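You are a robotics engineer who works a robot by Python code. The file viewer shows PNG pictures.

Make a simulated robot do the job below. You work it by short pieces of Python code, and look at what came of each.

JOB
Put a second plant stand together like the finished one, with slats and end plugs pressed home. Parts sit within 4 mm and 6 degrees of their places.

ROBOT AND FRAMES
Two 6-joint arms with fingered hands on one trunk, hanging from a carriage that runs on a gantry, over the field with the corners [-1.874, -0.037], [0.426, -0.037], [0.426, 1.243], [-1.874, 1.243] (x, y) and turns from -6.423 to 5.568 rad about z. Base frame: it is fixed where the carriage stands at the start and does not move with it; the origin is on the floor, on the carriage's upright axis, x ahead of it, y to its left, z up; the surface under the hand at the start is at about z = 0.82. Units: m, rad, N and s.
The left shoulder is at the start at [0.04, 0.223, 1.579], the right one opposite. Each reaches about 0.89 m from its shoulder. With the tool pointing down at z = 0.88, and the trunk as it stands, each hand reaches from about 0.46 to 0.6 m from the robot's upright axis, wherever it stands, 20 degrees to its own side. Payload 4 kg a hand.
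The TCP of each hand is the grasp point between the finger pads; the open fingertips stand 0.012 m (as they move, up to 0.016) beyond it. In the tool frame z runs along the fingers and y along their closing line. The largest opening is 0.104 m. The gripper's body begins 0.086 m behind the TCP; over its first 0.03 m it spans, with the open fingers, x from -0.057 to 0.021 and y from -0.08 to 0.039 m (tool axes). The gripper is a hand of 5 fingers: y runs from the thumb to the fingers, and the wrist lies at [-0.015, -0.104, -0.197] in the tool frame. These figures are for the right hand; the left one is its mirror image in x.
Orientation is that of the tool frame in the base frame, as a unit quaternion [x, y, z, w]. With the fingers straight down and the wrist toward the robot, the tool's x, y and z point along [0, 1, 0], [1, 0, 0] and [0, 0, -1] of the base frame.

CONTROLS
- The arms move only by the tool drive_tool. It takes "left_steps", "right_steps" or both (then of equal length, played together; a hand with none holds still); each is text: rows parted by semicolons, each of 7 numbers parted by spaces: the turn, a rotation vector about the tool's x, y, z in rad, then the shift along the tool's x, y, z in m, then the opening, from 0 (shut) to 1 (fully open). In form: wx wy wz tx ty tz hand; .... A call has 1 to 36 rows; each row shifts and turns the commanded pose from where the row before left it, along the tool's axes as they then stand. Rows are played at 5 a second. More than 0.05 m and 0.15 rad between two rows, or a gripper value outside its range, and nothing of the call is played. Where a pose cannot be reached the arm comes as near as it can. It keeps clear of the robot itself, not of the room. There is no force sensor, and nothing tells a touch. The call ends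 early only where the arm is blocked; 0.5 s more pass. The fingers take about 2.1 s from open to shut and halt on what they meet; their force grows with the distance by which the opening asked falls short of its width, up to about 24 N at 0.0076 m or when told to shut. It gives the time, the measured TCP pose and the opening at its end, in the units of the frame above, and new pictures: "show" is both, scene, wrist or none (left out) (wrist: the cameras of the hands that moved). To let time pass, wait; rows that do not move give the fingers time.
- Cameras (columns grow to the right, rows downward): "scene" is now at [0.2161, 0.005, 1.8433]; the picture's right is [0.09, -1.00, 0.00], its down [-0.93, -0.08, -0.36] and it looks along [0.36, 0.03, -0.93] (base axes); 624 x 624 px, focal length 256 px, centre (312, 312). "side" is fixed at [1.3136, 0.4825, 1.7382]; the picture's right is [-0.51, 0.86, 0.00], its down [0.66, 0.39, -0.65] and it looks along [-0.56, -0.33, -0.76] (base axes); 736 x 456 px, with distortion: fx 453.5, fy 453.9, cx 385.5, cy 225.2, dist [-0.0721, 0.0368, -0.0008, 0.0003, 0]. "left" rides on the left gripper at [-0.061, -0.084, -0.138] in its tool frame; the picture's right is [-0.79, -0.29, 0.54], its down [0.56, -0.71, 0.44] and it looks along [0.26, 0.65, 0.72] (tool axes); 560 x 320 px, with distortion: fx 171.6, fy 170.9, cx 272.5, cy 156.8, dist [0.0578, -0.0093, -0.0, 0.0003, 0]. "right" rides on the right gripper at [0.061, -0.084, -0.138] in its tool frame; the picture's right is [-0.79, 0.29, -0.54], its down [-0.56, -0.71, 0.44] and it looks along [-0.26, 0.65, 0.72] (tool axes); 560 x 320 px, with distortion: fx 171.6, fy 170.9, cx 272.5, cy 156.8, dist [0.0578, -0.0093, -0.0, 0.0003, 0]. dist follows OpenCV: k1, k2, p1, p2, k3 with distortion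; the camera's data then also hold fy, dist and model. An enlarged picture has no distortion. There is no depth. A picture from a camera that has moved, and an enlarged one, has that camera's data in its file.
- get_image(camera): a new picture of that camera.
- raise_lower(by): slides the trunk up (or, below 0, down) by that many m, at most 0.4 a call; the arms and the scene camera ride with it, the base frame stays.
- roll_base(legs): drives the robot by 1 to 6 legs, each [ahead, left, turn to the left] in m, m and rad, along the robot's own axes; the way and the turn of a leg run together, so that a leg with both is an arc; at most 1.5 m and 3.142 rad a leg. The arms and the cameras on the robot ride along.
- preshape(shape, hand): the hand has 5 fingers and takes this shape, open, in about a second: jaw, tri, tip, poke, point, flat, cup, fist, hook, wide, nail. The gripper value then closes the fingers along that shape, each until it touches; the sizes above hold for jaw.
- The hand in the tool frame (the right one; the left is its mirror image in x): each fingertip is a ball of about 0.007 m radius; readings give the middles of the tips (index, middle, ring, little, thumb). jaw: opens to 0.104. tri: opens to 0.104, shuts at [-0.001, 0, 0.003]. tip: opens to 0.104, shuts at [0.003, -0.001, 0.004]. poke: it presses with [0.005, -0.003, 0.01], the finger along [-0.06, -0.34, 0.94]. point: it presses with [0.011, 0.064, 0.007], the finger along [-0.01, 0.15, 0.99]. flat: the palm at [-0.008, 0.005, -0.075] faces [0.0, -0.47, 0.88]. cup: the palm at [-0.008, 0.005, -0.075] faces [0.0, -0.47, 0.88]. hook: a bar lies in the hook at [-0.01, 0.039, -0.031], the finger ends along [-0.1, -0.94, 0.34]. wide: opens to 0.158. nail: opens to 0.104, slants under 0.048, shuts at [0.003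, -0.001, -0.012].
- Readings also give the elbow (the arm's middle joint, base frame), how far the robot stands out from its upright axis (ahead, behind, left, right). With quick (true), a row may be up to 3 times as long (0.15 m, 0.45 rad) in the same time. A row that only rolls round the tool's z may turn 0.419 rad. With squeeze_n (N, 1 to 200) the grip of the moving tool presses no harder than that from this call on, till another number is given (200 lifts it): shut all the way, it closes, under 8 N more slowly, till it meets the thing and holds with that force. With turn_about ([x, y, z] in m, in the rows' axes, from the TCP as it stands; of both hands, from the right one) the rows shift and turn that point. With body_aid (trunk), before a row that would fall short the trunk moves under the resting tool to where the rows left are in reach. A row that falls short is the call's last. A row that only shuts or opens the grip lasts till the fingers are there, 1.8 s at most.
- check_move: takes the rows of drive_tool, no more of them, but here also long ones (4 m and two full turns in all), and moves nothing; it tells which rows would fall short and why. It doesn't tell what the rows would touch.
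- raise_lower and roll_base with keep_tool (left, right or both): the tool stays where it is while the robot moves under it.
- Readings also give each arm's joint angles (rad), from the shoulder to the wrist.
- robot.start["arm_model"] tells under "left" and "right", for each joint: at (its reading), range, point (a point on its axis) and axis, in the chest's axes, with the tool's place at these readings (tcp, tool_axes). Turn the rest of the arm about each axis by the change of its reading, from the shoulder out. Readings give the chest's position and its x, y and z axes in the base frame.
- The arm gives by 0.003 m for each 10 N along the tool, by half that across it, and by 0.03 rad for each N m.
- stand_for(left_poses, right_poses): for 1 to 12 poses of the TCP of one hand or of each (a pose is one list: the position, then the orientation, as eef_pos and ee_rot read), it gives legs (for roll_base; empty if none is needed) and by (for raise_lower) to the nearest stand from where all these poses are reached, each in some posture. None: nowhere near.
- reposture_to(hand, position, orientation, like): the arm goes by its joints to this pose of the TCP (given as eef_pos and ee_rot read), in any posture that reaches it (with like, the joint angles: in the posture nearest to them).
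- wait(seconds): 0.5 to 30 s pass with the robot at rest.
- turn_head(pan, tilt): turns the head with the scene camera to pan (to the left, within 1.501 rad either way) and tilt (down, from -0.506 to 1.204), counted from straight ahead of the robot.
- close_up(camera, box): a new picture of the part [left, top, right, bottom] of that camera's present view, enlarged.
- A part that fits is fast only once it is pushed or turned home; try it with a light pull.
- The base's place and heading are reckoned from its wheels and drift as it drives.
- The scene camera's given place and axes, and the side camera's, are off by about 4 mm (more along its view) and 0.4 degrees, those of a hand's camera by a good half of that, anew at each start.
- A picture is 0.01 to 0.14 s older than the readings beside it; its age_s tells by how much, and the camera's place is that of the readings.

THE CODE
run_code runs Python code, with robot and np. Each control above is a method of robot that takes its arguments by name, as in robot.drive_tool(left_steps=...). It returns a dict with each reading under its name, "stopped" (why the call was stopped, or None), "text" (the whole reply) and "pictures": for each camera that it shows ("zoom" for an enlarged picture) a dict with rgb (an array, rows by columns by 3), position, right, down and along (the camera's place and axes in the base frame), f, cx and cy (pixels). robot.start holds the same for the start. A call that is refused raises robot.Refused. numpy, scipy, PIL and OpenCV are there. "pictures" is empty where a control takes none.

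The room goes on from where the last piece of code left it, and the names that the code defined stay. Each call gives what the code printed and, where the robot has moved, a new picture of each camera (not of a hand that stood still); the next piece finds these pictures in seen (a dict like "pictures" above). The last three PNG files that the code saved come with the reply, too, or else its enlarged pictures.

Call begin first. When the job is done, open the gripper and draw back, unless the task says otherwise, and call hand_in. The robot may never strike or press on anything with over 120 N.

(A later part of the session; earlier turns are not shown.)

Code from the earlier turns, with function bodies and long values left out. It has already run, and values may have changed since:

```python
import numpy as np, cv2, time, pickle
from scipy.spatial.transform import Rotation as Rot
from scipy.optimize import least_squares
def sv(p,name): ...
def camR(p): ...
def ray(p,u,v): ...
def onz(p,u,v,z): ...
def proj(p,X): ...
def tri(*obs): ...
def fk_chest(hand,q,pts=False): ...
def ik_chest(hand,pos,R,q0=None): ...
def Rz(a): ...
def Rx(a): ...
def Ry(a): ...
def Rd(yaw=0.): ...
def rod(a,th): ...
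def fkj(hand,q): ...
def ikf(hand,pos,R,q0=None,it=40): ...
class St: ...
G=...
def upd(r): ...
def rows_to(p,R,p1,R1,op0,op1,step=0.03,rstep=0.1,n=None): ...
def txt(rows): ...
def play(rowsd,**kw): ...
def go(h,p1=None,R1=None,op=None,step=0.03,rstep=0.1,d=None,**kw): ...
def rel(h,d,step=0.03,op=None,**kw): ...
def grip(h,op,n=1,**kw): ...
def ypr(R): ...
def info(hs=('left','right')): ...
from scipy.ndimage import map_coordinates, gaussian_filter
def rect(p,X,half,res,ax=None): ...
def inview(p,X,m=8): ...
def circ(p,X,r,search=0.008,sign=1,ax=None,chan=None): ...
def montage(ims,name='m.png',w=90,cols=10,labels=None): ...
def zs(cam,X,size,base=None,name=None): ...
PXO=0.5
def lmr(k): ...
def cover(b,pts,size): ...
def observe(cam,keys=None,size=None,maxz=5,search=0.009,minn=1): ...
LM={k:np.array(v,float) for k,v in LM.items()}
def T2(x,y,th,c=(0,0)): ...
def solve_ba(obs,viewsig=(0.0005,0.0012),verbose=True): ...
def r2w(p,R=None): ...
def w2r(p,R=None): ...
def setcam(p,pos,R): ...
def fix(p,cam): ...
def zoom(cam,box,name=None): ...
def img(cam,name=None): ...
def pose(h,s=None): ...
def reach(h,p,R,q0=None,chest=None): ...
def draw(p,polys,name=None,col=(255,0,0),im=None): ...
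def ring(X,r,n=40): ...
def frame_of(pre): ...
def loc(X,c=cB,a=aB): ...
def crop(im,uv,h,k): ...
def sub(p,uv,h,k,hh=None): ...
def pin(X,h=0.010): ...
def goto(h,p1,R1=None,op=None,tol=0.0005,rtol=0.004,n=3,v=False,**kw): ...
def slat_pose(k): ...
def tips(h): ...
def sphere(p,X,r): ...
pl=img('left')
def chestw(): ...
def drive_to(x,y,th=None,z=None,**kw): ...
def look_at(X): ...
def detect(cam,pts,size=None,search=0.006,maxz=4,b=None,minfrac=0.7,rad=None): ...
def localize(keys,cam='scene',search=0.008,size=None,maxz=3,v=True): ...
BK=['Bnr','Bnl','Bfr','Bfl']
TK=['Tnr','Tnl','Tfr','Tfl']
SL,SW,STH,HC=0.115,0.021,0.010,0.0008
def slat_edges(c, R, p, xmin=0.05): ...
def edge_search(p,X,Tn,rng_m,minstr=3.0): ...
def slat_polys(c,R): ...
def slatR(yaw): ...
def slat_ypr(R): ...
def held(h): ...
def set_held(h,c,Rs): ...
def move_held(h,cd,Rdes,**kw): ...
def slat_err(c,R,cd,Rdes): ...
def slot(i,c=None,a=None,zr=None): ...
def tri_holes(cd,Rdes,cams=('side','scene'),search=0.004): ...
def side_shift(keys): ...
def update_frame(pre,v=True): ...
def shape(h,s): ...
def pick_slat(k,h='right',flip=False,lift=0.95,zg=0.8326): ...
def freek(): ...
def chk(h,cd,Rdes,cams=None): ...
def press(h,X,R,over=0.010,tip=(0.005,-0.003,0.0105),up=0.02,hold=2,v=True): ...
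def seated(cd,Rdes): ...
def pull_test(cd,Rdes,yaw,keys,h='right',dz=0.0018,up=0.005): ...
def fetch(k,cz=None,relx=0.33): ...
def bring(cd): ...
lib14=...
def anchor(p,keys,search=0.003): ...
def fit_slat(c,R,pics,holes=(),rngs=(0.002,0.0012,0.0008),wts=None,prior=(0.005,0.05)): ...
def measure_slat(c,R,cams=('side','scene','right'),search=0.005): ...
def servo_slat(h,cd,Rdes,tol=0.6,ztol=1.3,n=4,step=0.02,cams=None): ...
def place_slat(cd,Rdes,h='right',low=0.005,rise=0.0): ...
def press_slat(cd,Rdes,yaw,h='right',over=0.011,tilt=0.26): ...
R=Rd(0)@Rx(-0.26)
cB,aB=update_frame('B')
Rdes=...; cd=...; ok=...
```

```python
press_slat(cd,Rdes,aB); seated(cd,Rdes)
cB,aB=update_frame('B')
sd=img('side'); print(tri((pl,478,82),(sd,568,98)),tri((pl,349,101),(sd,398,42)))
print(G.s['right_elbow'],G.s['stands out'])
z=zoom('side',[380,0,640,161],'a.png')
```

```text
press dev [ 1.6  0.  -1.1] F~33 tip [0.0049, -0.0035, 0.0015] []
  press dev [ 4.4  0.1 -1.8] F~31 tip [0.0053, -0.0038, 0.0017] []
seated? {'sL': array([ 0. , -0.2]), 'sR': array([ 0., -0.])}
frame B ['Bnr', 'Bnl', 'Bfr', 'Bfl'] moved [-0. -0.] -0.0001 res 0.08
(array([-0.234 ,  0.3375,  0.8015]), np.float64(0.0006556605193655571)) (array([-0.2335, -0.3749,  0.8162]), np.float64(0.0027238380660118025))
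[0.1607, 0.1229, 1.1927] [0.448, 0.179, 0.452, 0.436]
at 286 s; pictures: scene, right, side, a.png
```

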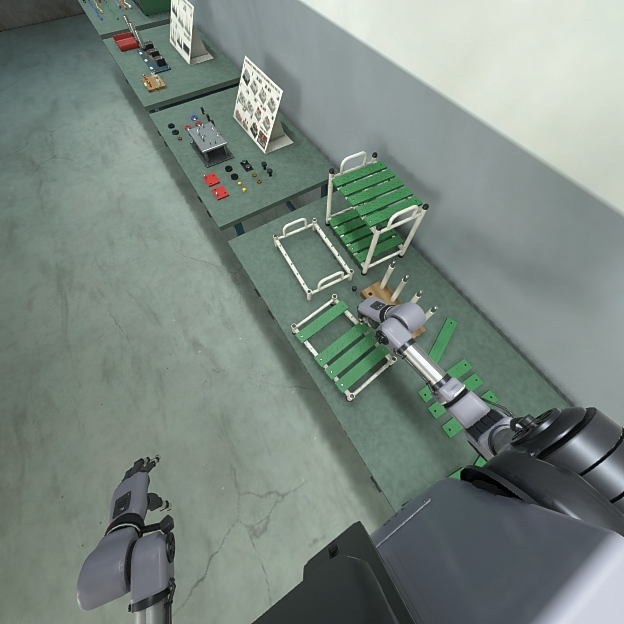

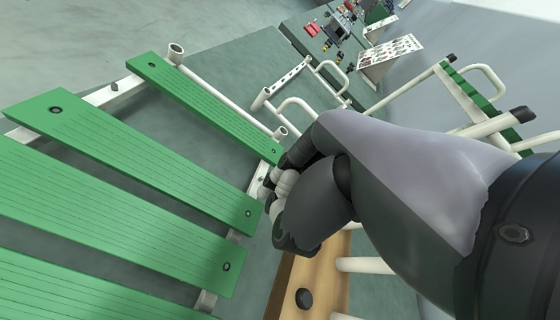

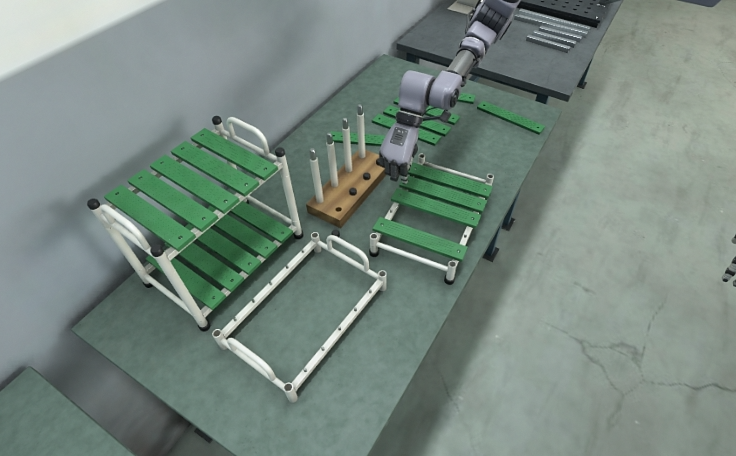

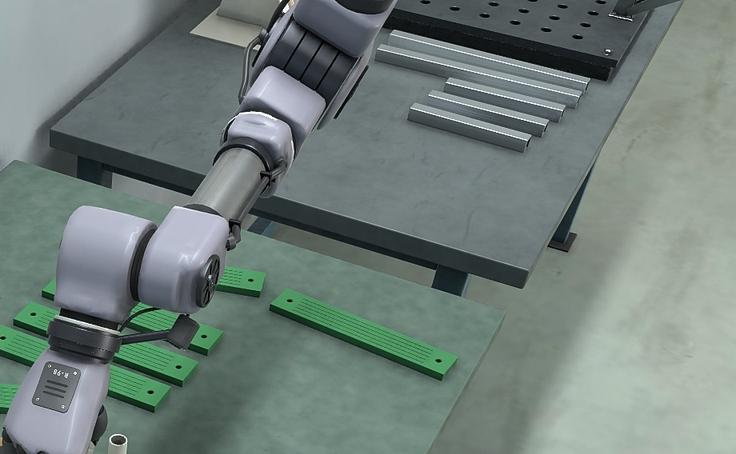

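```python
if fetch('s4'):
    cd,Rdes=slot(1); bring(cd)
    print('in hand',G.inh[0]*1e3)
    ok=place_slat(cd,Rdes,low=0.007,rise=0.0015); print(ok)
sv(G.pics[0],'a.png')
```

```text
localize ['s5L', 's6L', 's6R', 's7L', 's7R', 's8L', 's8R', 's9R', 'Bnr', 'Bnl', 'Bfr', 'Bfl'] shift mm [-0.  -0.7] rot -0.0000 res max 0.57 off [-0.0003  0.0002 -0.    ]
grip 0.0325 [-0.0003  0.0001  0.0017] [0.8284 0.8286 0.8281]
lifted [-0.4  0.9 -0.3] [-5.6 -0.  -0.2] siL siR riL riR fit 0.25 open 0.0323
picked True
localize ['Bfr', 'Tnr', 'Tnl', 'Tfr', 'Tfl', 'Bnl'] shift mm [-0.1  0.8] rot -0.0000 res max 0.74 off [-0.0004  0.001  -0.    ]
in hand [ 0.7901 -0.2546  1.2115]
  L [-1.6 -0.6 -1.8] R [-4.  -0.9 -1. ] roll -0.0 siL siR scL riL riR fit 0.12 jump [-1.6  0.4 -0.9]
  L [ 0.4 -0.4 -0. ] R [-0.  -0.5 -0.3] roll -0.2 siL siR scL riL riR fit 0.13 jump [-1.  -0.8  0.2]
  L [ 0.1 -0.1  6.9] R [-0.1 -0.2  7.3] roll -0.4 siL siR scL riL riR fit 0.12 jump [-0.2  0.   1. ]
seated? {'sL': array([-0.2, -0.4]), 'sR': array([-0.3, -0.3])}
True
at 313 s; pictures: scene, right, left, side, a.png
```

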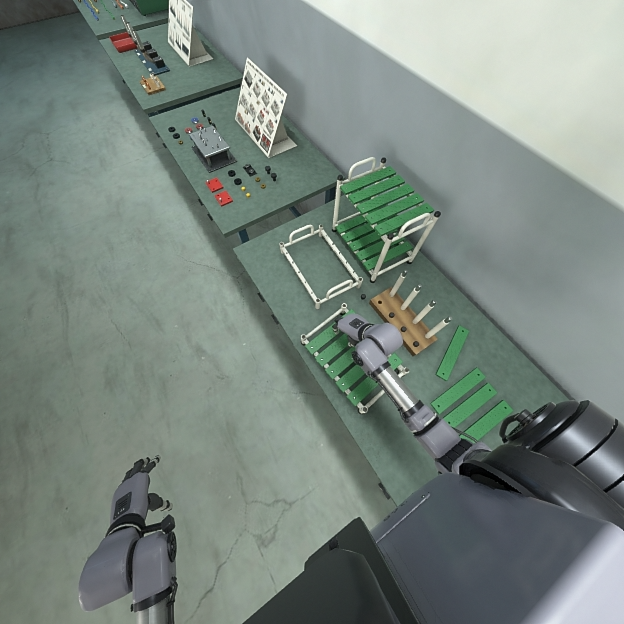

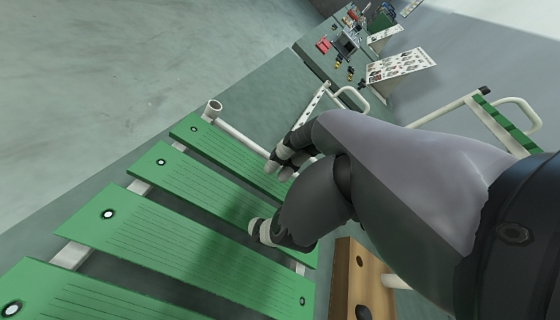

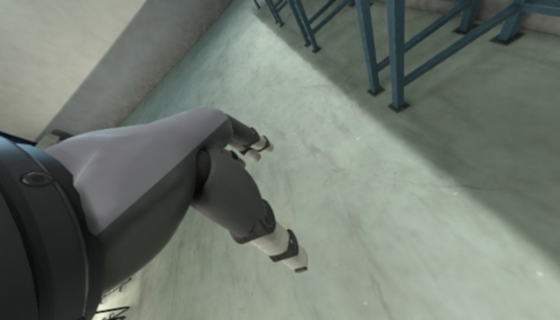

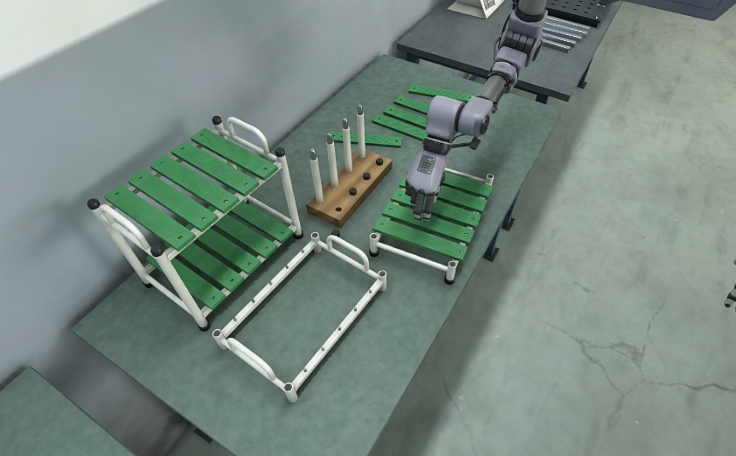

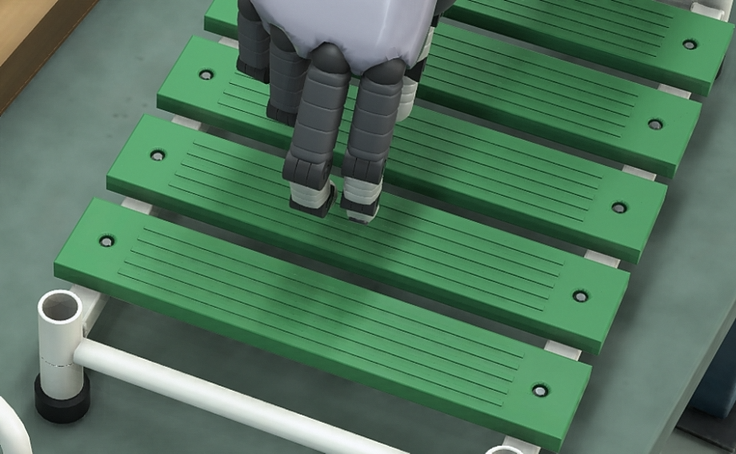

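```python
press_slat(cd,Rdes,aB)
press_slat(*slot(2),aB)
go('right',[0.60,0.19,0.97],Rd(0))
drive_to(0.08,0.46,0); look_at([0.6,0.05,0.9]); localize(BK+TK,maxz=2)
press_slat(*slot(-2),aB)
go('right',[0.40,0.20,1.0],Rd(0))
cB,aB=update_frame('B')
for i in range(-2,3): seated(*slot(i))
P1=zs('side',[0.58,-0.08,0.95],190,None,'a.png'); P2=zs('scene',[0.58,-0.07,0.95],110,None,'b.png'); anchor(P2,BK+TK); print(P2['anch'])
```

```text
press dev [ 4.5  1.5 -1.3] F~32 tip [0.0056, -0.0035, 0.002] []
  press dev [ 5.   0.4 -1.2] F~33 tip [0.0051, -0.0042, 0.0014] []
  press dev [ 3.7  1.8 -1.7] F~31 tip [0.0045, -0.0043, 0.0023] []
  press dev [ 4.5 -0.1 -1.5] F~32 tip [0.0045, -0.004, 0.0018] []
localize ['Bfr', 'Tnr', 'Tnl', 'Tfr', 'Tfl', 'Bnl'] shift mm [0.4 0.3] rot 0.0001 res max 0.53 off [0.     0.0012 0.0001]
  press dev [ 2.9  2.2 -2.4] F~29 tip [0.0046, -0.0033, 0.0018] []
  press dev [ 2.3  0.1 -2.9] F~27 tip [0.0045, -0.0026, 0.002] []
frame B ['Bnr', 'Bnl', 'Bfr', 'Bfl'] moved [ 0.1 -0. ] 0.0001 res 0.09
seated? {'sL': array([-0.3, -0.2]), 'sR': array([0.3, 0. ])}
seated? {'sL': array([ 0.3, -0.1]), 'sR': array([-0.2,  0. ])}
seated? {'sL': array([ 0. , -0.1]), 'sR': array([-0.1,  0. ])}
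seated? {'sL': array([-0.2, -0.1]), 'sR': array([-0.3, -0. ])}
seated? {'sL': array([-0.2, -0.1]), 'sR': array([-0.3, -0. ])}
1
at 358 s; pictures: scene, right, left, side, a.png, b.png
```

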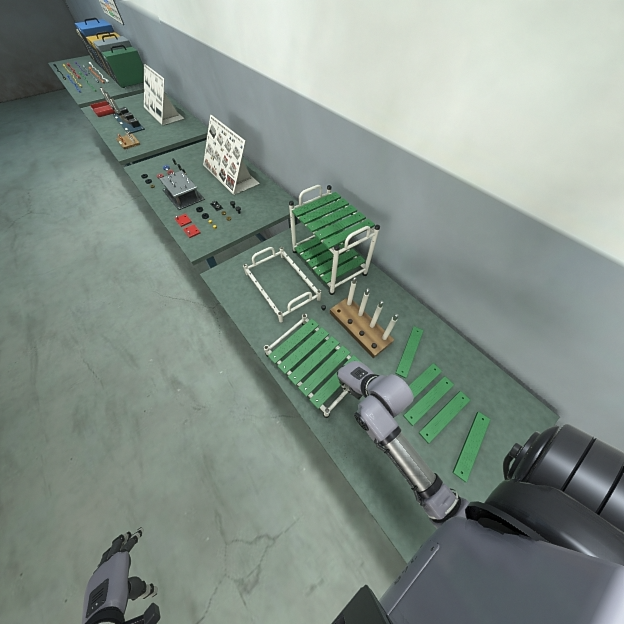

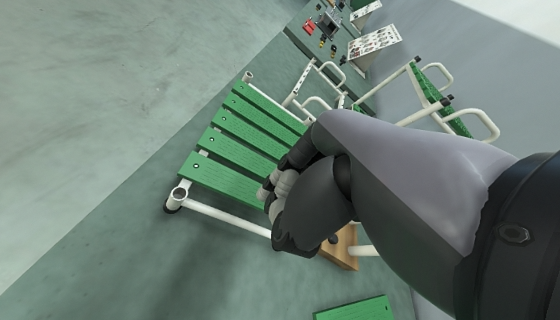

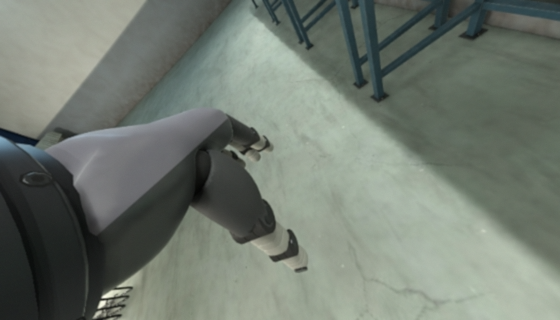

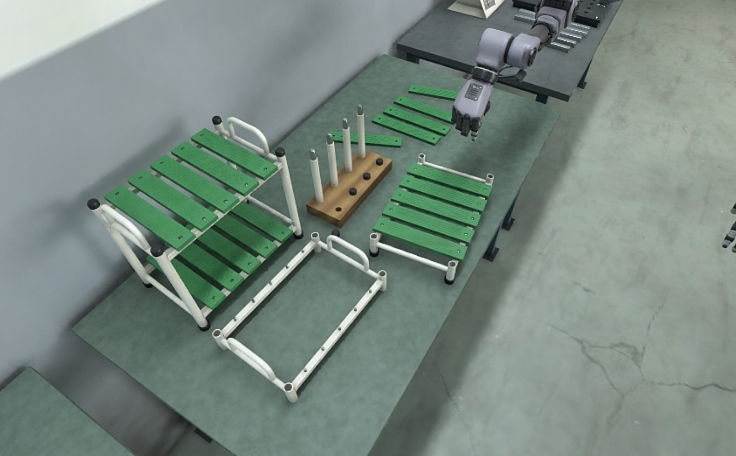

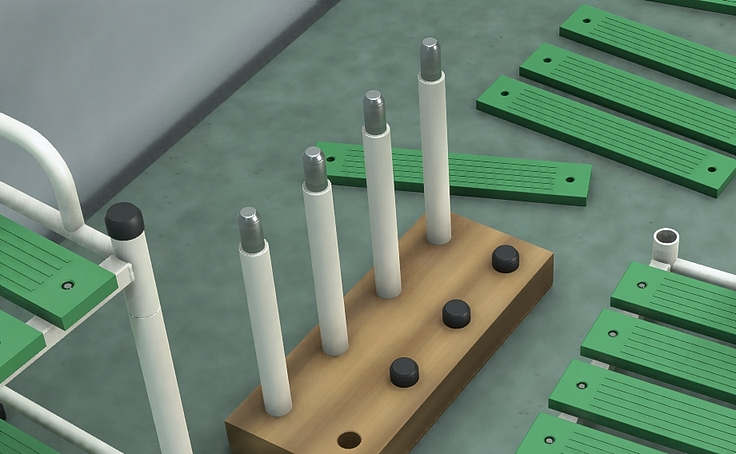

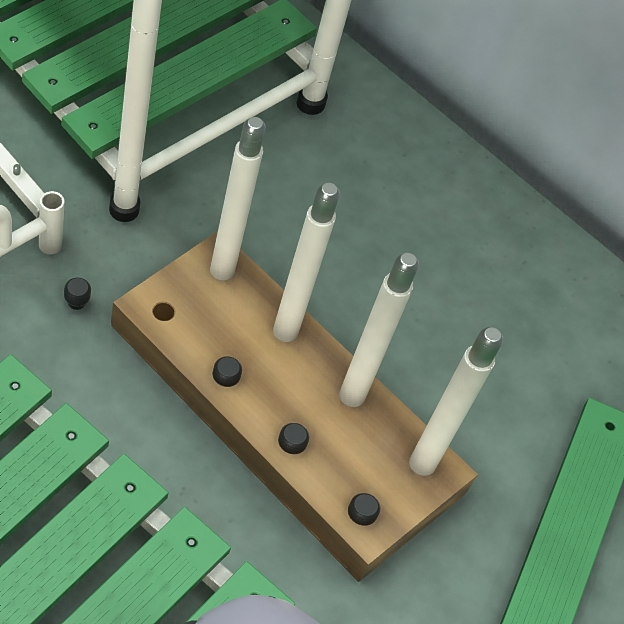

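```python
PT=[]
for a,b in [((248.5,212),(255,122.5)),((312.5,151),(329.5,189)),((373,94.5),(408,259.5)),((430,42),(492,335))]:
    X,e=tri((P1,*a),(P2,*b)); PT.append(X); print('post top',X,e*1e3)
PG=[]
for a,b in [((403.5,366),(228,368.5)),((456.5,307.5),(294,436)),((505.5,253.5),(366,507))]:
    X,e=tri((P1,*a),(P2,*b)); PG.append(X); print('plug top',X,e*1e3)
X,e=tri((P1,349.5,440),(P2,163.5,311.5)); print('hole',X,e*1e3)
X,e=tri((P1,553.5,253),(P2,358.5,569)); print('corner',X,e*1e3)
def post_polys(top,ax=np.array([0,0,1.]),prof=((0,0.004),(0.007,0.0072),(0.026,0.0072),(0.026,0.0095),(0.176,0.0095),(0.176,0.0072),(0.195,0.0072),(0.202,0.004))):
    Q=Rot.align_vectors([ax],[[0,0,1]])[0].as_matrix()
    return [top+ring([0,0,-d],r)@Q.T for d,r in prof]
o=[]
for p in (P1,P2):
    for X in (PT[3],PT[3]-[0,0,0.17]):
        o.append(draw(sub(p,proj(p,X-[0,0,0.012])[0],26,5,36),post_polys(PT[3])))
sv(np.hstack(o),'a.png')
```

```text
post top [ 0.6815 -0.0949  1.0331] 0.0152362400309266
post top [ 0.6116 -0.0954  1.0329] 0.26077315515147337
post top [ 0.5418 -0.0952  1.0329] 0.3036608420072816
post top [ 0.4719 -0.0949  1.0327] 0.18879596531585377
plug top [ 0.6111 -0.0353  0.8659] 0.6623355728938317
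plug top [ 0.5413 -0.0347  0.8663] 0.7859985774748187
plug top [ 0.4711 -0.0356  0.865 ] 0.3414518502059303
hole [ 0.6815 -0.0351  0.8551] 0.07316878682276472
corner [ 0.444  -0.0064  0.8558] 3.375709297519501
at 358 s; pictures: a.png
```

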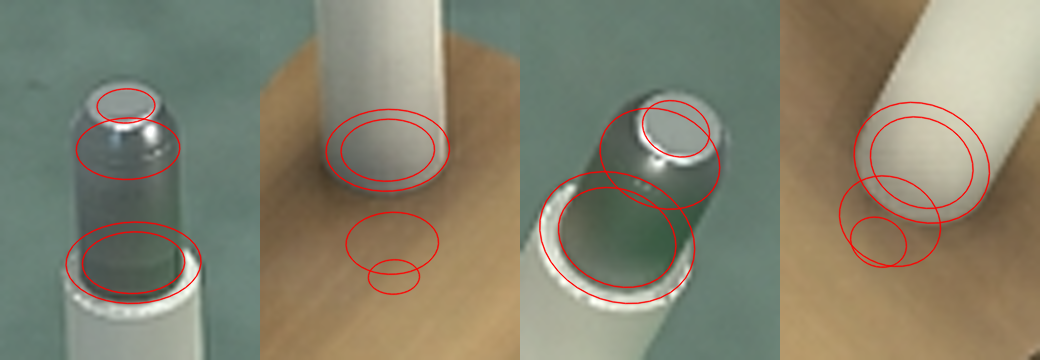

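```python
lib15 = r'''
def strip_centres(p,X0,ax,s0,s1,r,search,sign=1,seg=0.008):
    # X0: point on the axis, ax: unit axis; rows from s0 to s1 along it
    m=X0+ax*(s0+s1)/2; v=m-p['position']; e1=np.cross(ax,v); e1/=np.linalg.norm(e1)
    res=0.00015; a=np.arange(-(r+search+0.002),r+search+0.002,res); out=[]
    if 'blur' not in p: p['blur']=np.dstack([gaussian_filter(p['rgb'][...,i].astype(np.float32),0.8) for i in range(3)])
    H,W=p['rgb'].shape[:2]
    for s in np.arange(s0+seg/2,s1,seg):
        ss=s+np.linspace(-seg/2,seg/2,7); P=X0+ss[:,None,None]*ax+a[None,:,None]*e1
        if not inview(p,P[3,0],2) or not inview(p,P[3,-1],2): continue
        uv=proj(p,P.reshape(-1,3))-PXO
        pr=np.stack([map_coordinates(p['blur'][...,i],[uv[:,1],uv[:,0]],order=1,mode='nearest') for i in range(3)],-1).reshape(7,-1,3).mean(0)
        lum=(pr[:,0]+pr[:,2])/2; g=np.gradient(gaussian_filter(lum,1.5))*sign
        k=int(round(r/res)); n=len(a); idx=np.arange(k+8,n-k-8)
        from scipy.ndimage import maximum_filter1d
        gl=maximum_filter1d(g,5); gr=maximum_filter1d(-g,5)
        sc=np.sqrt(np.clip(gl[idx-k],0,None)*np.clip(gr[idx+k],0,None)); j=idx[sc.argmax()]
        if sc.max()<0.8: continue
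        def pk(gg,j0):
            w=np.arange(j0-5,j0+6); j1=w[gg[w].argmax()]; w=np.arange(max(j1-5,0),min(j1+6,n)); ww=np.clip(gg[w]-0.6*gg[j1],0,None); return (ww*a[w]).sum()/ww.sum()
        l,rr=pk(g,j-k),pk(-g,j+k)
        if abs((rr-l)/2-r)>0.0006: continue
        out.append((s,X0+s*ax+(l+rr)/2*e1,e1,(rr-l)/2,sc.max()))
    return out
def fit_post(B,ax,cams=('side','scene'),s0=0.004,s1=0.11,search=0.006,r=0.0095,sign=1):
    # B: centre of the tube's lower end
    B=np.array(B,float); pics=[]
    for cam in cams:
        p=zs(cam,B+ax*(s0+s1)/2*0.7,{'side':123,'scene':104}.get(cam,200))
        if cam=='scene': anchor(p,G.anch)
        pics.append(p)
    for sr in (search,0.0015):
        D=[strip_centres(p,B,ax,s0,s1,r,sr,sign) for p in pics]; A=[(i,)+d for i,dd in enumerate(D) for d in dd]
        if len(A)<4: G.pics=pics; return B,ax,[len(d) for d in D],9
        wr=np.array([pics[a[0]]['cam'] in ('left','right') for a in A]); S=np.array([a[1] for a in A]); X=np.array([a[2] for a in A]); E=np.array([a[3] for a in A])
        def res(x):
            P=B+np.r_[x[:2],0]+S[:,None]*(ax+np.r_[x[2:4],0]); return np.r_[(((P-X)*E).sum(1)+wr*x[4])/0.0002,x[:2]/0.01,x[2:4]/0.1,x[4]/0.0003]
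        f=least_squares(res,np.zeros(5),loss='soft_l1',x_scale=[1e-3,1e-3,1e-2,1e-2,1e-3])
        f=least_squares(res,f.x,loss='cauchy',x_scale=[1e-3,1e-3,1e-2,1e-2,1e-3])
        B=B+np.r_[f.x[:2],0]; ax=ax+np.r_[f.x[2:4],0]; ax/=np.linalg.norm(ax)
    G.pics=pics; G.rr=np.median([a[4] for a in A])
    return B,ax,[len(d) for d in D],float(np.median(np.abs(f.fun[:len(A)]))*0.2)
def post_polys(B,ax,prof=((-0.028,0.0046),(-0.021,0.0073),(0,0.0073),(0,0.0095),(0.15,0.0095),(0.178,0.0046))):
    Q=Rot.align_vectors([ax],[[0,0,1]])[0].as_matrix()
    return [B+ring([0,0,d],r)@Q.T for d,r in prof]
UP=np.array([0,0,1.])
'''
open('/workdir/lib15.py','w').write(lib15); exec(lib15)
for X in PT[2:]:
    print(fit_post([X[0]+0.002,X[1]-0.001,0.8555],UP),G.rr)
go('right',[0.47,0.20,1.05],Rd(0))
drive_to(0.03,0.19,0,z=1.58); look_at([0.55,-0.05,0.9]); localize(BK+TK,maxz=2); info()
```

```text
(array([ 0.5418, -0.0953,  0.8555]), array([-0.    ,  0.0003,  1.    ]), [13, 13], 0.0119860377052439) 0.00945948646422606
(array([ 0.4719, -0.0954,  0.8555]), array([ 0., -0.,  1.]), [13, 13], 0.006113902234500555) 0.009400186280951139
localize ['Bfr', 'Tnr', 'Tnl', 'Tfr', 'Tfl', 'Bnr', 'Bnl', 'Bfl'] shift mm [-0.3  0. ] rot -0.0000 res max 0.42 off [-0.0003  0.0012  0.    ]
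left [0.341  0.552  1.0734] ypr [ 0.   -0.08  0.24] open 0.1038 jaw q [-0.6   0.48  0.    2.14  0.19 -0.86  0.33]
right [ 0.4191 -0.0683  1.1217] ypr [-0.16 -0.24 -0.24] open 0.0001 poke q [-0.24 -0.06  0.    2.17 -0.04 -1.28 -0.03]
base [0.0319, 0.1907, -0.004] chest [0.0301, 0.1892, 1.5808] head [-0.433, 1.121] t 364.3
at 364 s; pictures: scene, right, left, side, 825_zoom.png, 831_zoom.png, 832_zoom.png
```

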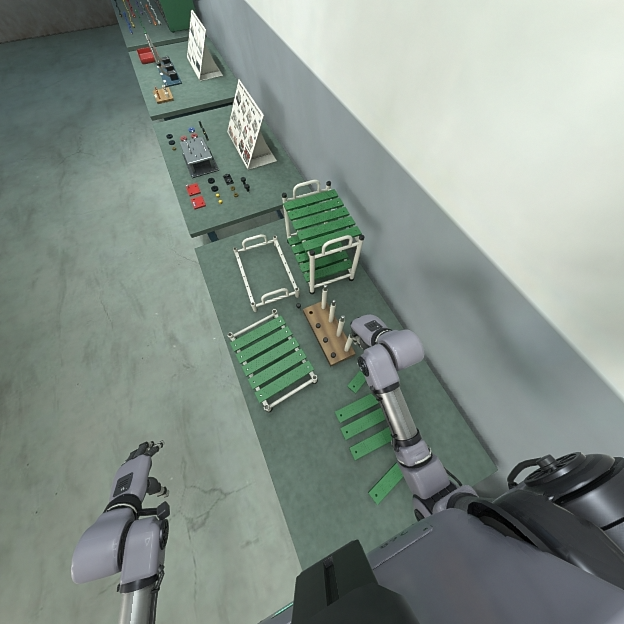

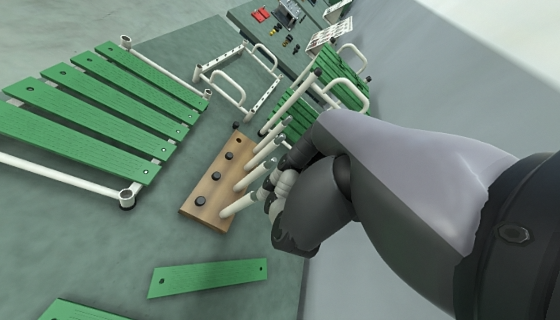

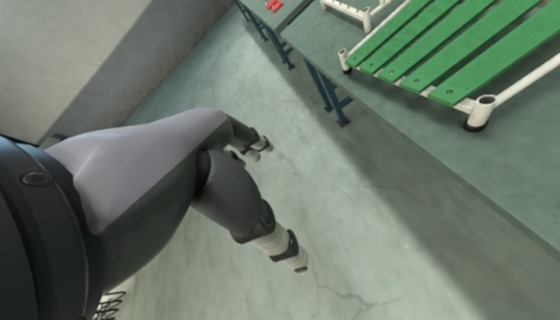

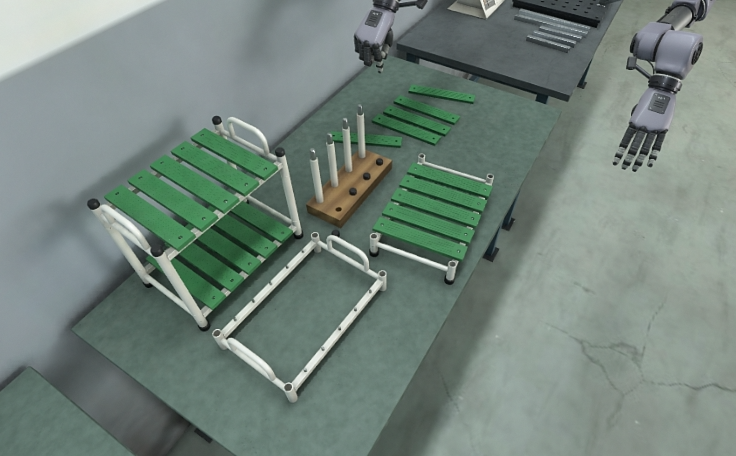

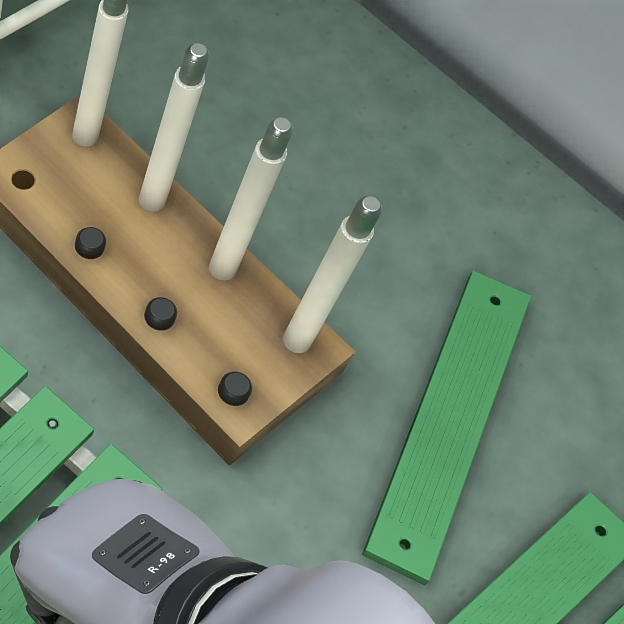

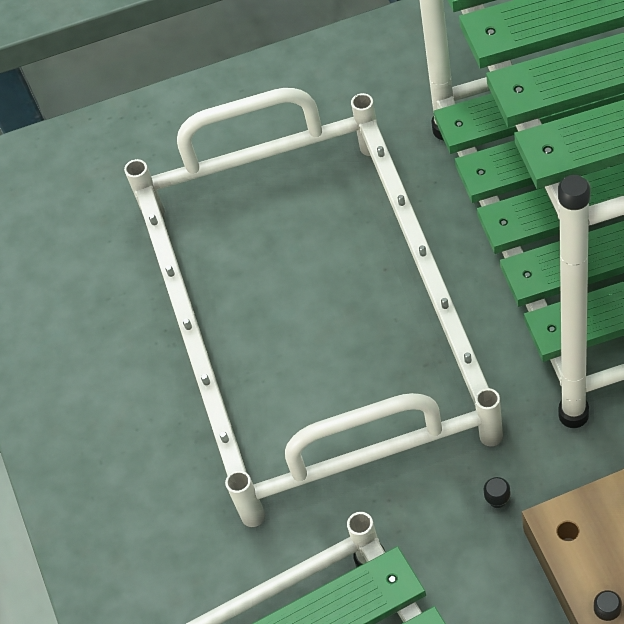

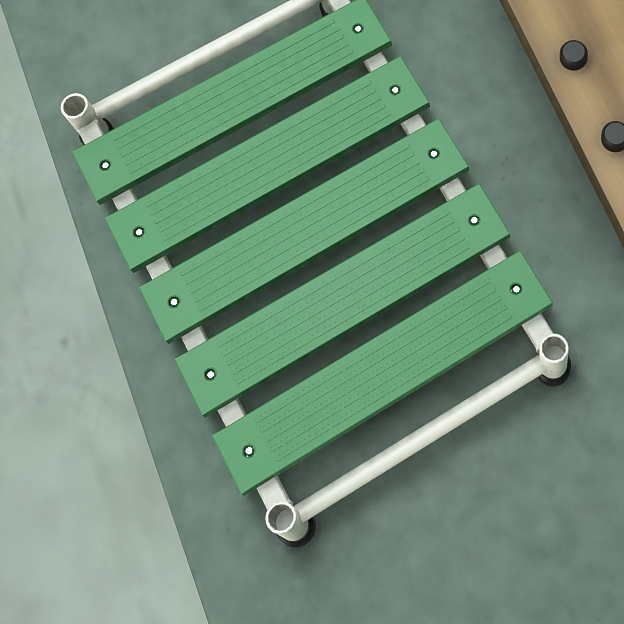

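```python
POSTS=[np.array([x,-0.0954,0.8555]) for x in (0.4719,0.5418,0.6117,0.6816)]
def over_post(B,h='right',yaw=0.0):
    shape(h,'tri'); grip(h,0.42); Rg=Rd(yaw)
    P=B+[0,0,0.137]-Rg@[-0.0007,-0.001,0]
    goto(h,P+[0,0,0.075],Rg,n=2,tol=0.0012,rtol=0.008)
    goto(h,P,Rg,n=2,tol=0.0008,rtol=0.006,step=0.015); print((pose(h)[0]-P)*1e3)
over_post(POSTS[0]); info('right')
p,R=pose('right'); w=zs('right',p,200,None,'a.png'); s=zs('side',p,123,None,'b.png')
```

```text
[ 0.2164  0.5527 -1.2   ]
right [ 0.4731 -0.0941  0.9913] ypr [-0.16 -0.08  0.24] open 0.0429 tri q [-0.11  0.04  0.    1.63  0.05 -0.87  0.01]
base [0.0319, 0.1907, -0.004] chest [0.03, 0.1892, 1.5808] head [-0.433, 1.121] t 370.9
at 371 s; pictures: scene, right, side, a.png, b.png
```

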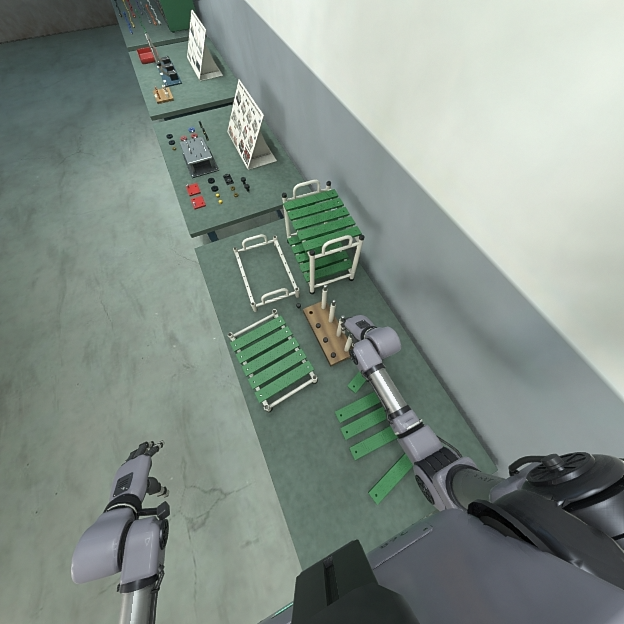

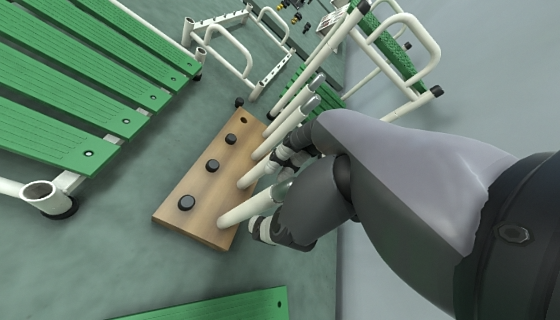

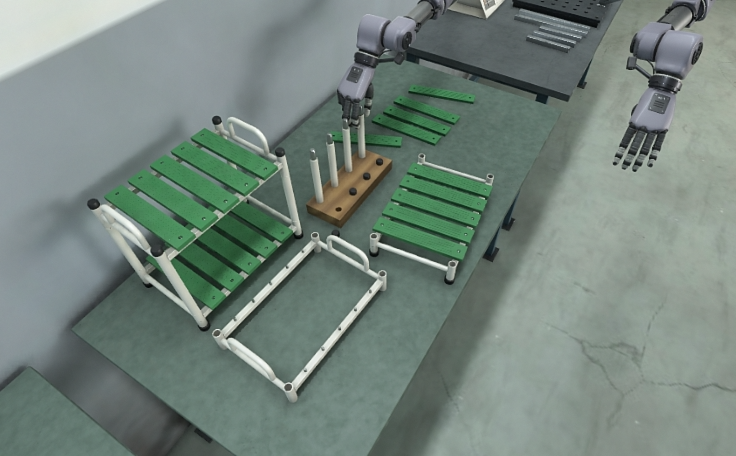

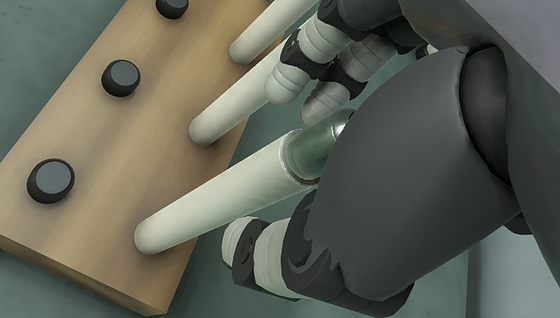

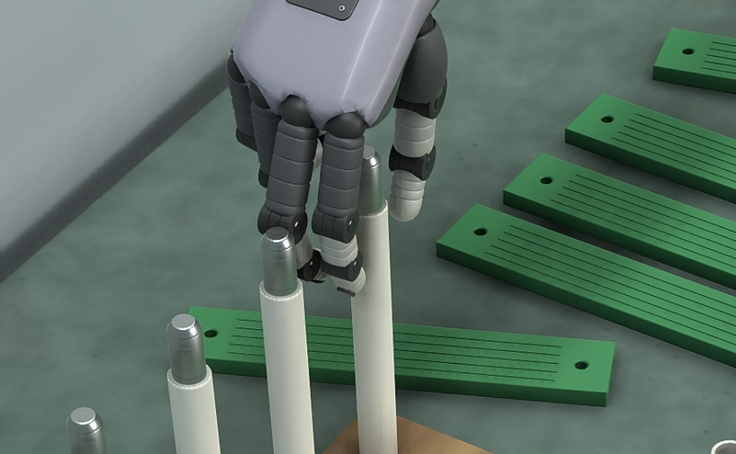

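```python
def axR(ax): return Rot.align_vectors([ax],[[0,0,1]])[0].as_matrix()
def chk_post(h,tgt=None,cams=('side','scene'),**kw):
    B0,Q=held(h); B,ax,n,m=fit_post(B0,Q[:,2],cams,**kw)
    if m<1: set_held(h,B,axR(ax))
    tipp=B-0.028*ax
    print('  post',n,'fit %.2f'%m,'jump',((B-B0)*1e3).round(1),'tilt',np.degrees(ax[:2]).round(2),('tip err %s base err %s'%(((tipp-tgt)*1e3).round(1),((B-tgt)*1e3).round(1))) if tgt is not None else B)
    return B,ax,m<1 and min(n)>=3
grip('right',0,squeeze_n=200); info('right'); print(G.s['right_fingertips'])
set_held('right',POSTS[0],np.eye(3)); chk_post('right')
rel('right',[0,0,0.012],step=0.004); chk_post('right')
rel('right',[0,0,0.035],step=0.006); B,ax,ok=chk_post('right'); info('right')
sv(np.hstack([draw(sub(p,proj(p,B+[0,0,0.03])[0],80,2,130),post_polys(B,ax)) for p in G.pics]),'a.png')
```

```text
right [ 0.4732 -0.0941  0.9918] ypr [-0.16 -0.16  0.32] open 0.009 tri q [-0.11  0.04  0.    1.63  0.05 -0.87  0.01]
base [0.0319, 0.1907, -0.004] chest [0.0301, 0.1892, 1.5808] head [-0.433, 1.121] t 373.3
[[0.0064, 0.0112, 0.0035], [-0.0104, 0.0113, 0.0038], [-0.0274, -0.0068, -0.0632], [-0.041, -0.0091, -0.0679], [0.0001, -0.014, 0.003]]
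  post [13, 11] fit 0.01 jump [-0.6 -0.1  0. ] tilt [ 1.22 -0.22] [ 0.4713 -0.0955  0.8555]
  post [13, 11] fit 0.01 jump [-0.8 -0.6  0. ] tilt [ 1.27 -0.14] [ 0.4714 -0.0962  0.8683]
  post [13, 11] fit 0.01 jump [-0.6 -0.4  0. ] tilt [ 1.67 -0.09] [ 0.47   -0.097   0.9031]
right [ 0.4735 -0.0944  1.0394] ypr [-0.16 -0.08  0.24] open 0.009 tri q [-0.13  0.05  0.    1.79  0.05 -1.02  0.02]
base [0.0319, 0.1907, -0.004] chest [0.0301, 0.1892, 1.5808] head [-0.433, 1.121] t 375.9
at 376 s; pictures: scene, right, side, a.png
```

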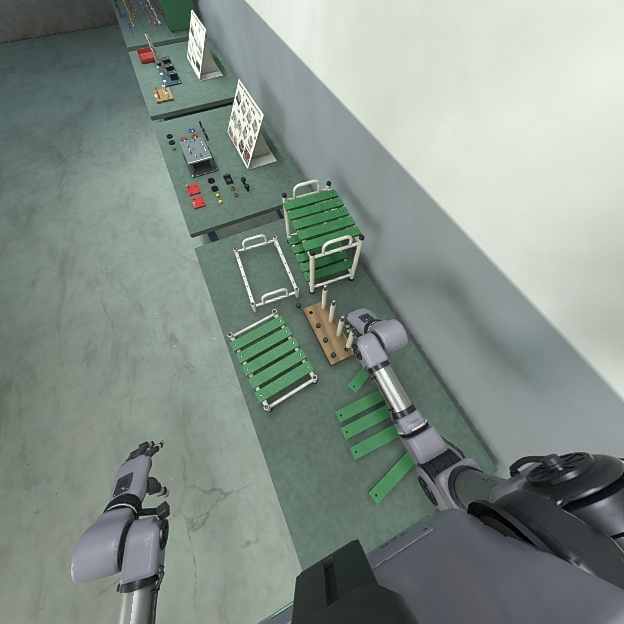

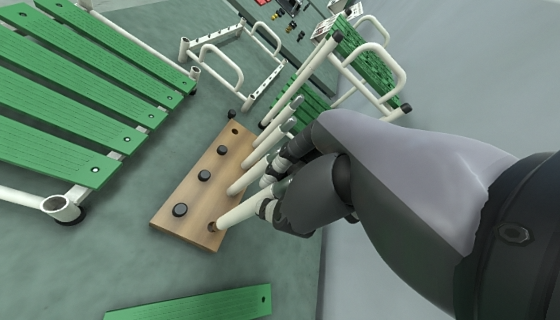

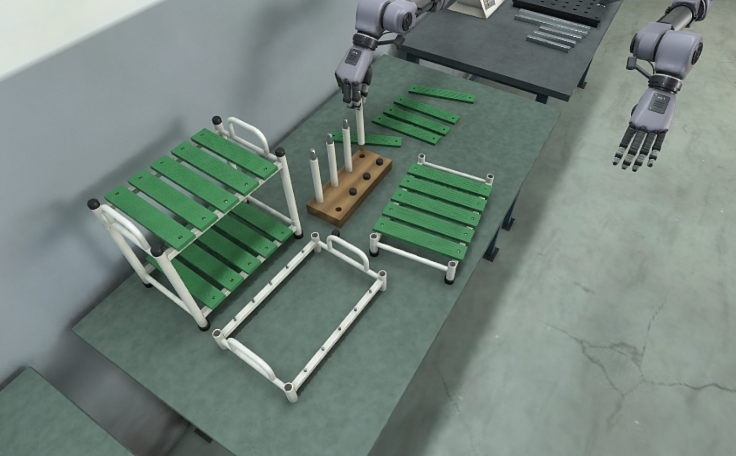

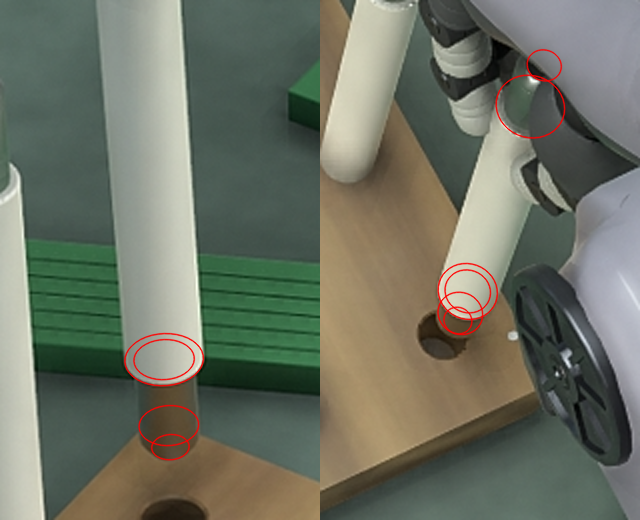

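```python
def servo_post(h,S,gap=0.005,tol=0.7,n=7,cams=('side','scene')):
    tgt=S+[0,0,gap]
    for i in range(n):
        B,Q=held(h); ax=Q[:,2]; tipp=B-0.028*ax; d=tgt-tipp; g=1.0 if np.linalg.norm(d)>0.005 else 0.6
        rv=np.cross(ax,UP)*(0.9 if i else 1.0); Q2=Rot.from_rotvec(rv).as_matrix()@Q
        r=move_held(h,tipp+g*d+0.028*Q2[:,2],Q2,step=0.015)
        if r.get('stopped') or 'short by' in r['text']: print(r['text']); return False
        B,ax,ok=chk_post(h,tgt,cams)
        if not ok: return False
        e=(B-0.028*ax-tgt)*1e3
        if np.linalg.norm(e[:2])<tol and np.degrees(np.linalg.norm(ax[:2]))<0.6: return True
    return np.linalg.norm(e[:2])<1.5
def carry_post(key,h='right'):
    p,R=pose(h); go(h,[p[0],p[1],1.10],step=0.02)
    ch,_=chestw(); drive_to(ch[0],ch[1]+0.10,0)
    S=LM[key]; p,_=pose(h); ch,_=chestw(); drive_to(ch[0]+S[0]-p[0],ch[1]+S[1]-p[1],0)
    look_at(S); localize([k for k in BK+TK if k not in FILLED and k!=key],maxz=2)
FILLED=[]
carry_post('Bfl'); info('right')
ok=servo_post('right',LM['Bfl']); print(ok)
B,Q=held('right'); sv(np.hstack([draw(sub(p,proj(p,B+[0,0,0.0])[0],80,2,110),post_polys(B,Q[:,2])) for p in G.pics]),'a.png')
```

```text
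localize ['Tnr', 'Tfr', 'Tfl', 'Bnr'] shift mm [-0.3 -0.4] rot -0.0001 res max 0.74 off [-0.0006  0.0009 -0.0001]
right [0.7126 0.3001 1.1004] ypr [-0.33 -0.16  0.49] open 0.009 tri q [-0.11  0.07  0.    1.97  0.06 -1.22  0.03]
base [0.2747, 0.5867, -0.005] chest [0.2697, 0.588, 1.5812] head [-0.564, 1.162] t 382.2
  post [13, 10] fit 0.02 jump [-1.5  2.1  0. ] tilt [ 0.23 -0.07] tip err [-2.1  0.8  0. ] base err [-2.   0.8 28. ]
  post [13, 10] fit 0.01 jump [-0.6 -0.4  0. ] tilt [ 0.18 -0.06] tip err [-1.1  0.3  0.6] base err [-1.   0.3 28.6]
  post [13, 12] fit 0.03 jump [ 2.4 -1.8  0. ] tilt [-0.29  0.17] tip err [ 1.2 -0.8 -0.7] base err [ 1.1 -0.7 27.3]
  post [13, 11] fit 0.02 jump [-0.2  1.   0. ] tilt [-0.29  0.25] tip err [ 0.8 -0.6 -0.8] base err [ 0.6 -0.5 27.2]
  post [13, 10] fit 0.01 jump [-1.9  0.   0. ] tilt [ 0.23 -0.07] tip err [-0.5  0.2  1.2] base err [-0.4  0.2 29.2]
True
at 386 s; pictures: scene, right, left, side, a.png
```

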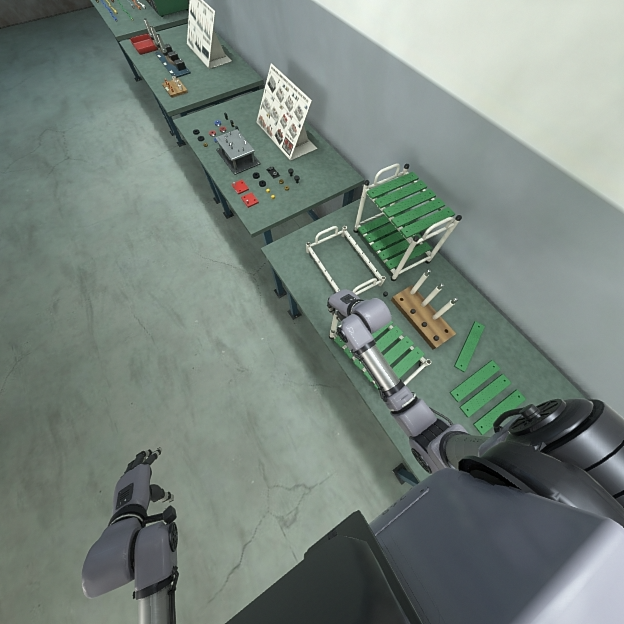

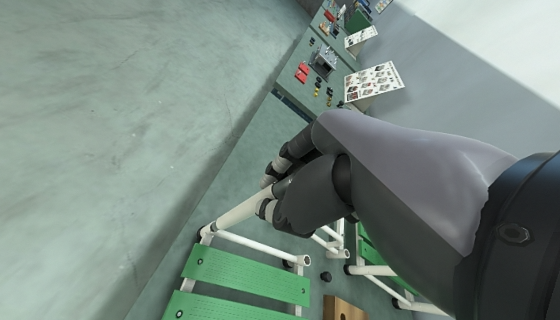

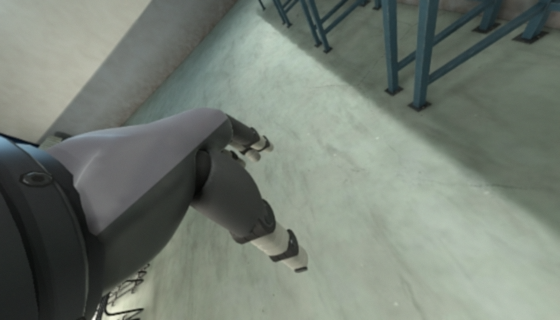

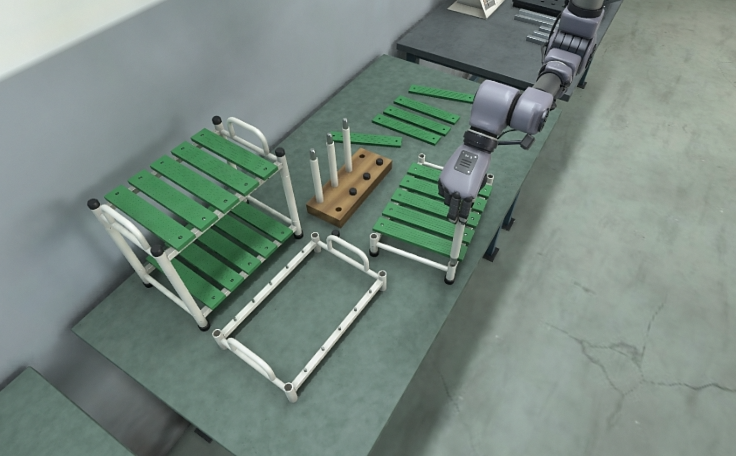

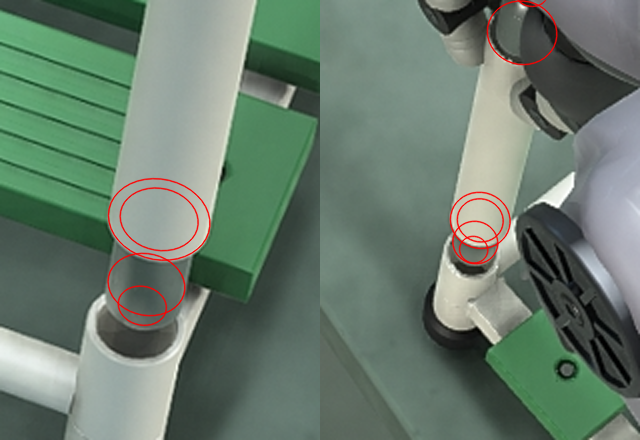

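```python
S=LM['Bfl']
def show_post(S,name='a.png'):
    sv(np.hstack([sub(p,proj(p,S)[0],60,3,70)['rgb'] for p in G.pics]),name)
rel('right',[0,0,-0.016],step=0.004); chk_post('right',S); show_post(S,'a.png')
B,Q=held('right')
rel('right',[0,0,S[2]-B[2]-0.001],step=0.004); chk_post('right',S); show_post(S,'b.png'); info('right')
```

```text
post [13, 9] fit 0.02 jump [1.6 0.7 0. ] tilt [ 0.22 -0.08] tip err [ -0.4  -0.1 -10.5] base err [-0.3 -0.2 17.5]
  post [12, 7] fit 0.02 jump [ 0.1 -0.2  0. ] tilt [ 0.07 -0.02] tip err [  0.    0.3 -28.8] base err [ 0.1  0.2 -0.8]
right [0.7132 0.3082 1.026 ] ypr [-0.33 -1.7   0.09] open 0.009 tri q [-0.13  0.02  0.    1.75  0.02 -0.94  0.01]
base [0.2746, 0.5867, -0.005] chest [0.2698, 0.588, 1.5813] head [-0.564, 1.162] t 388.5
at 388 s; pictures: scene, right, side, a.png, b.png
```

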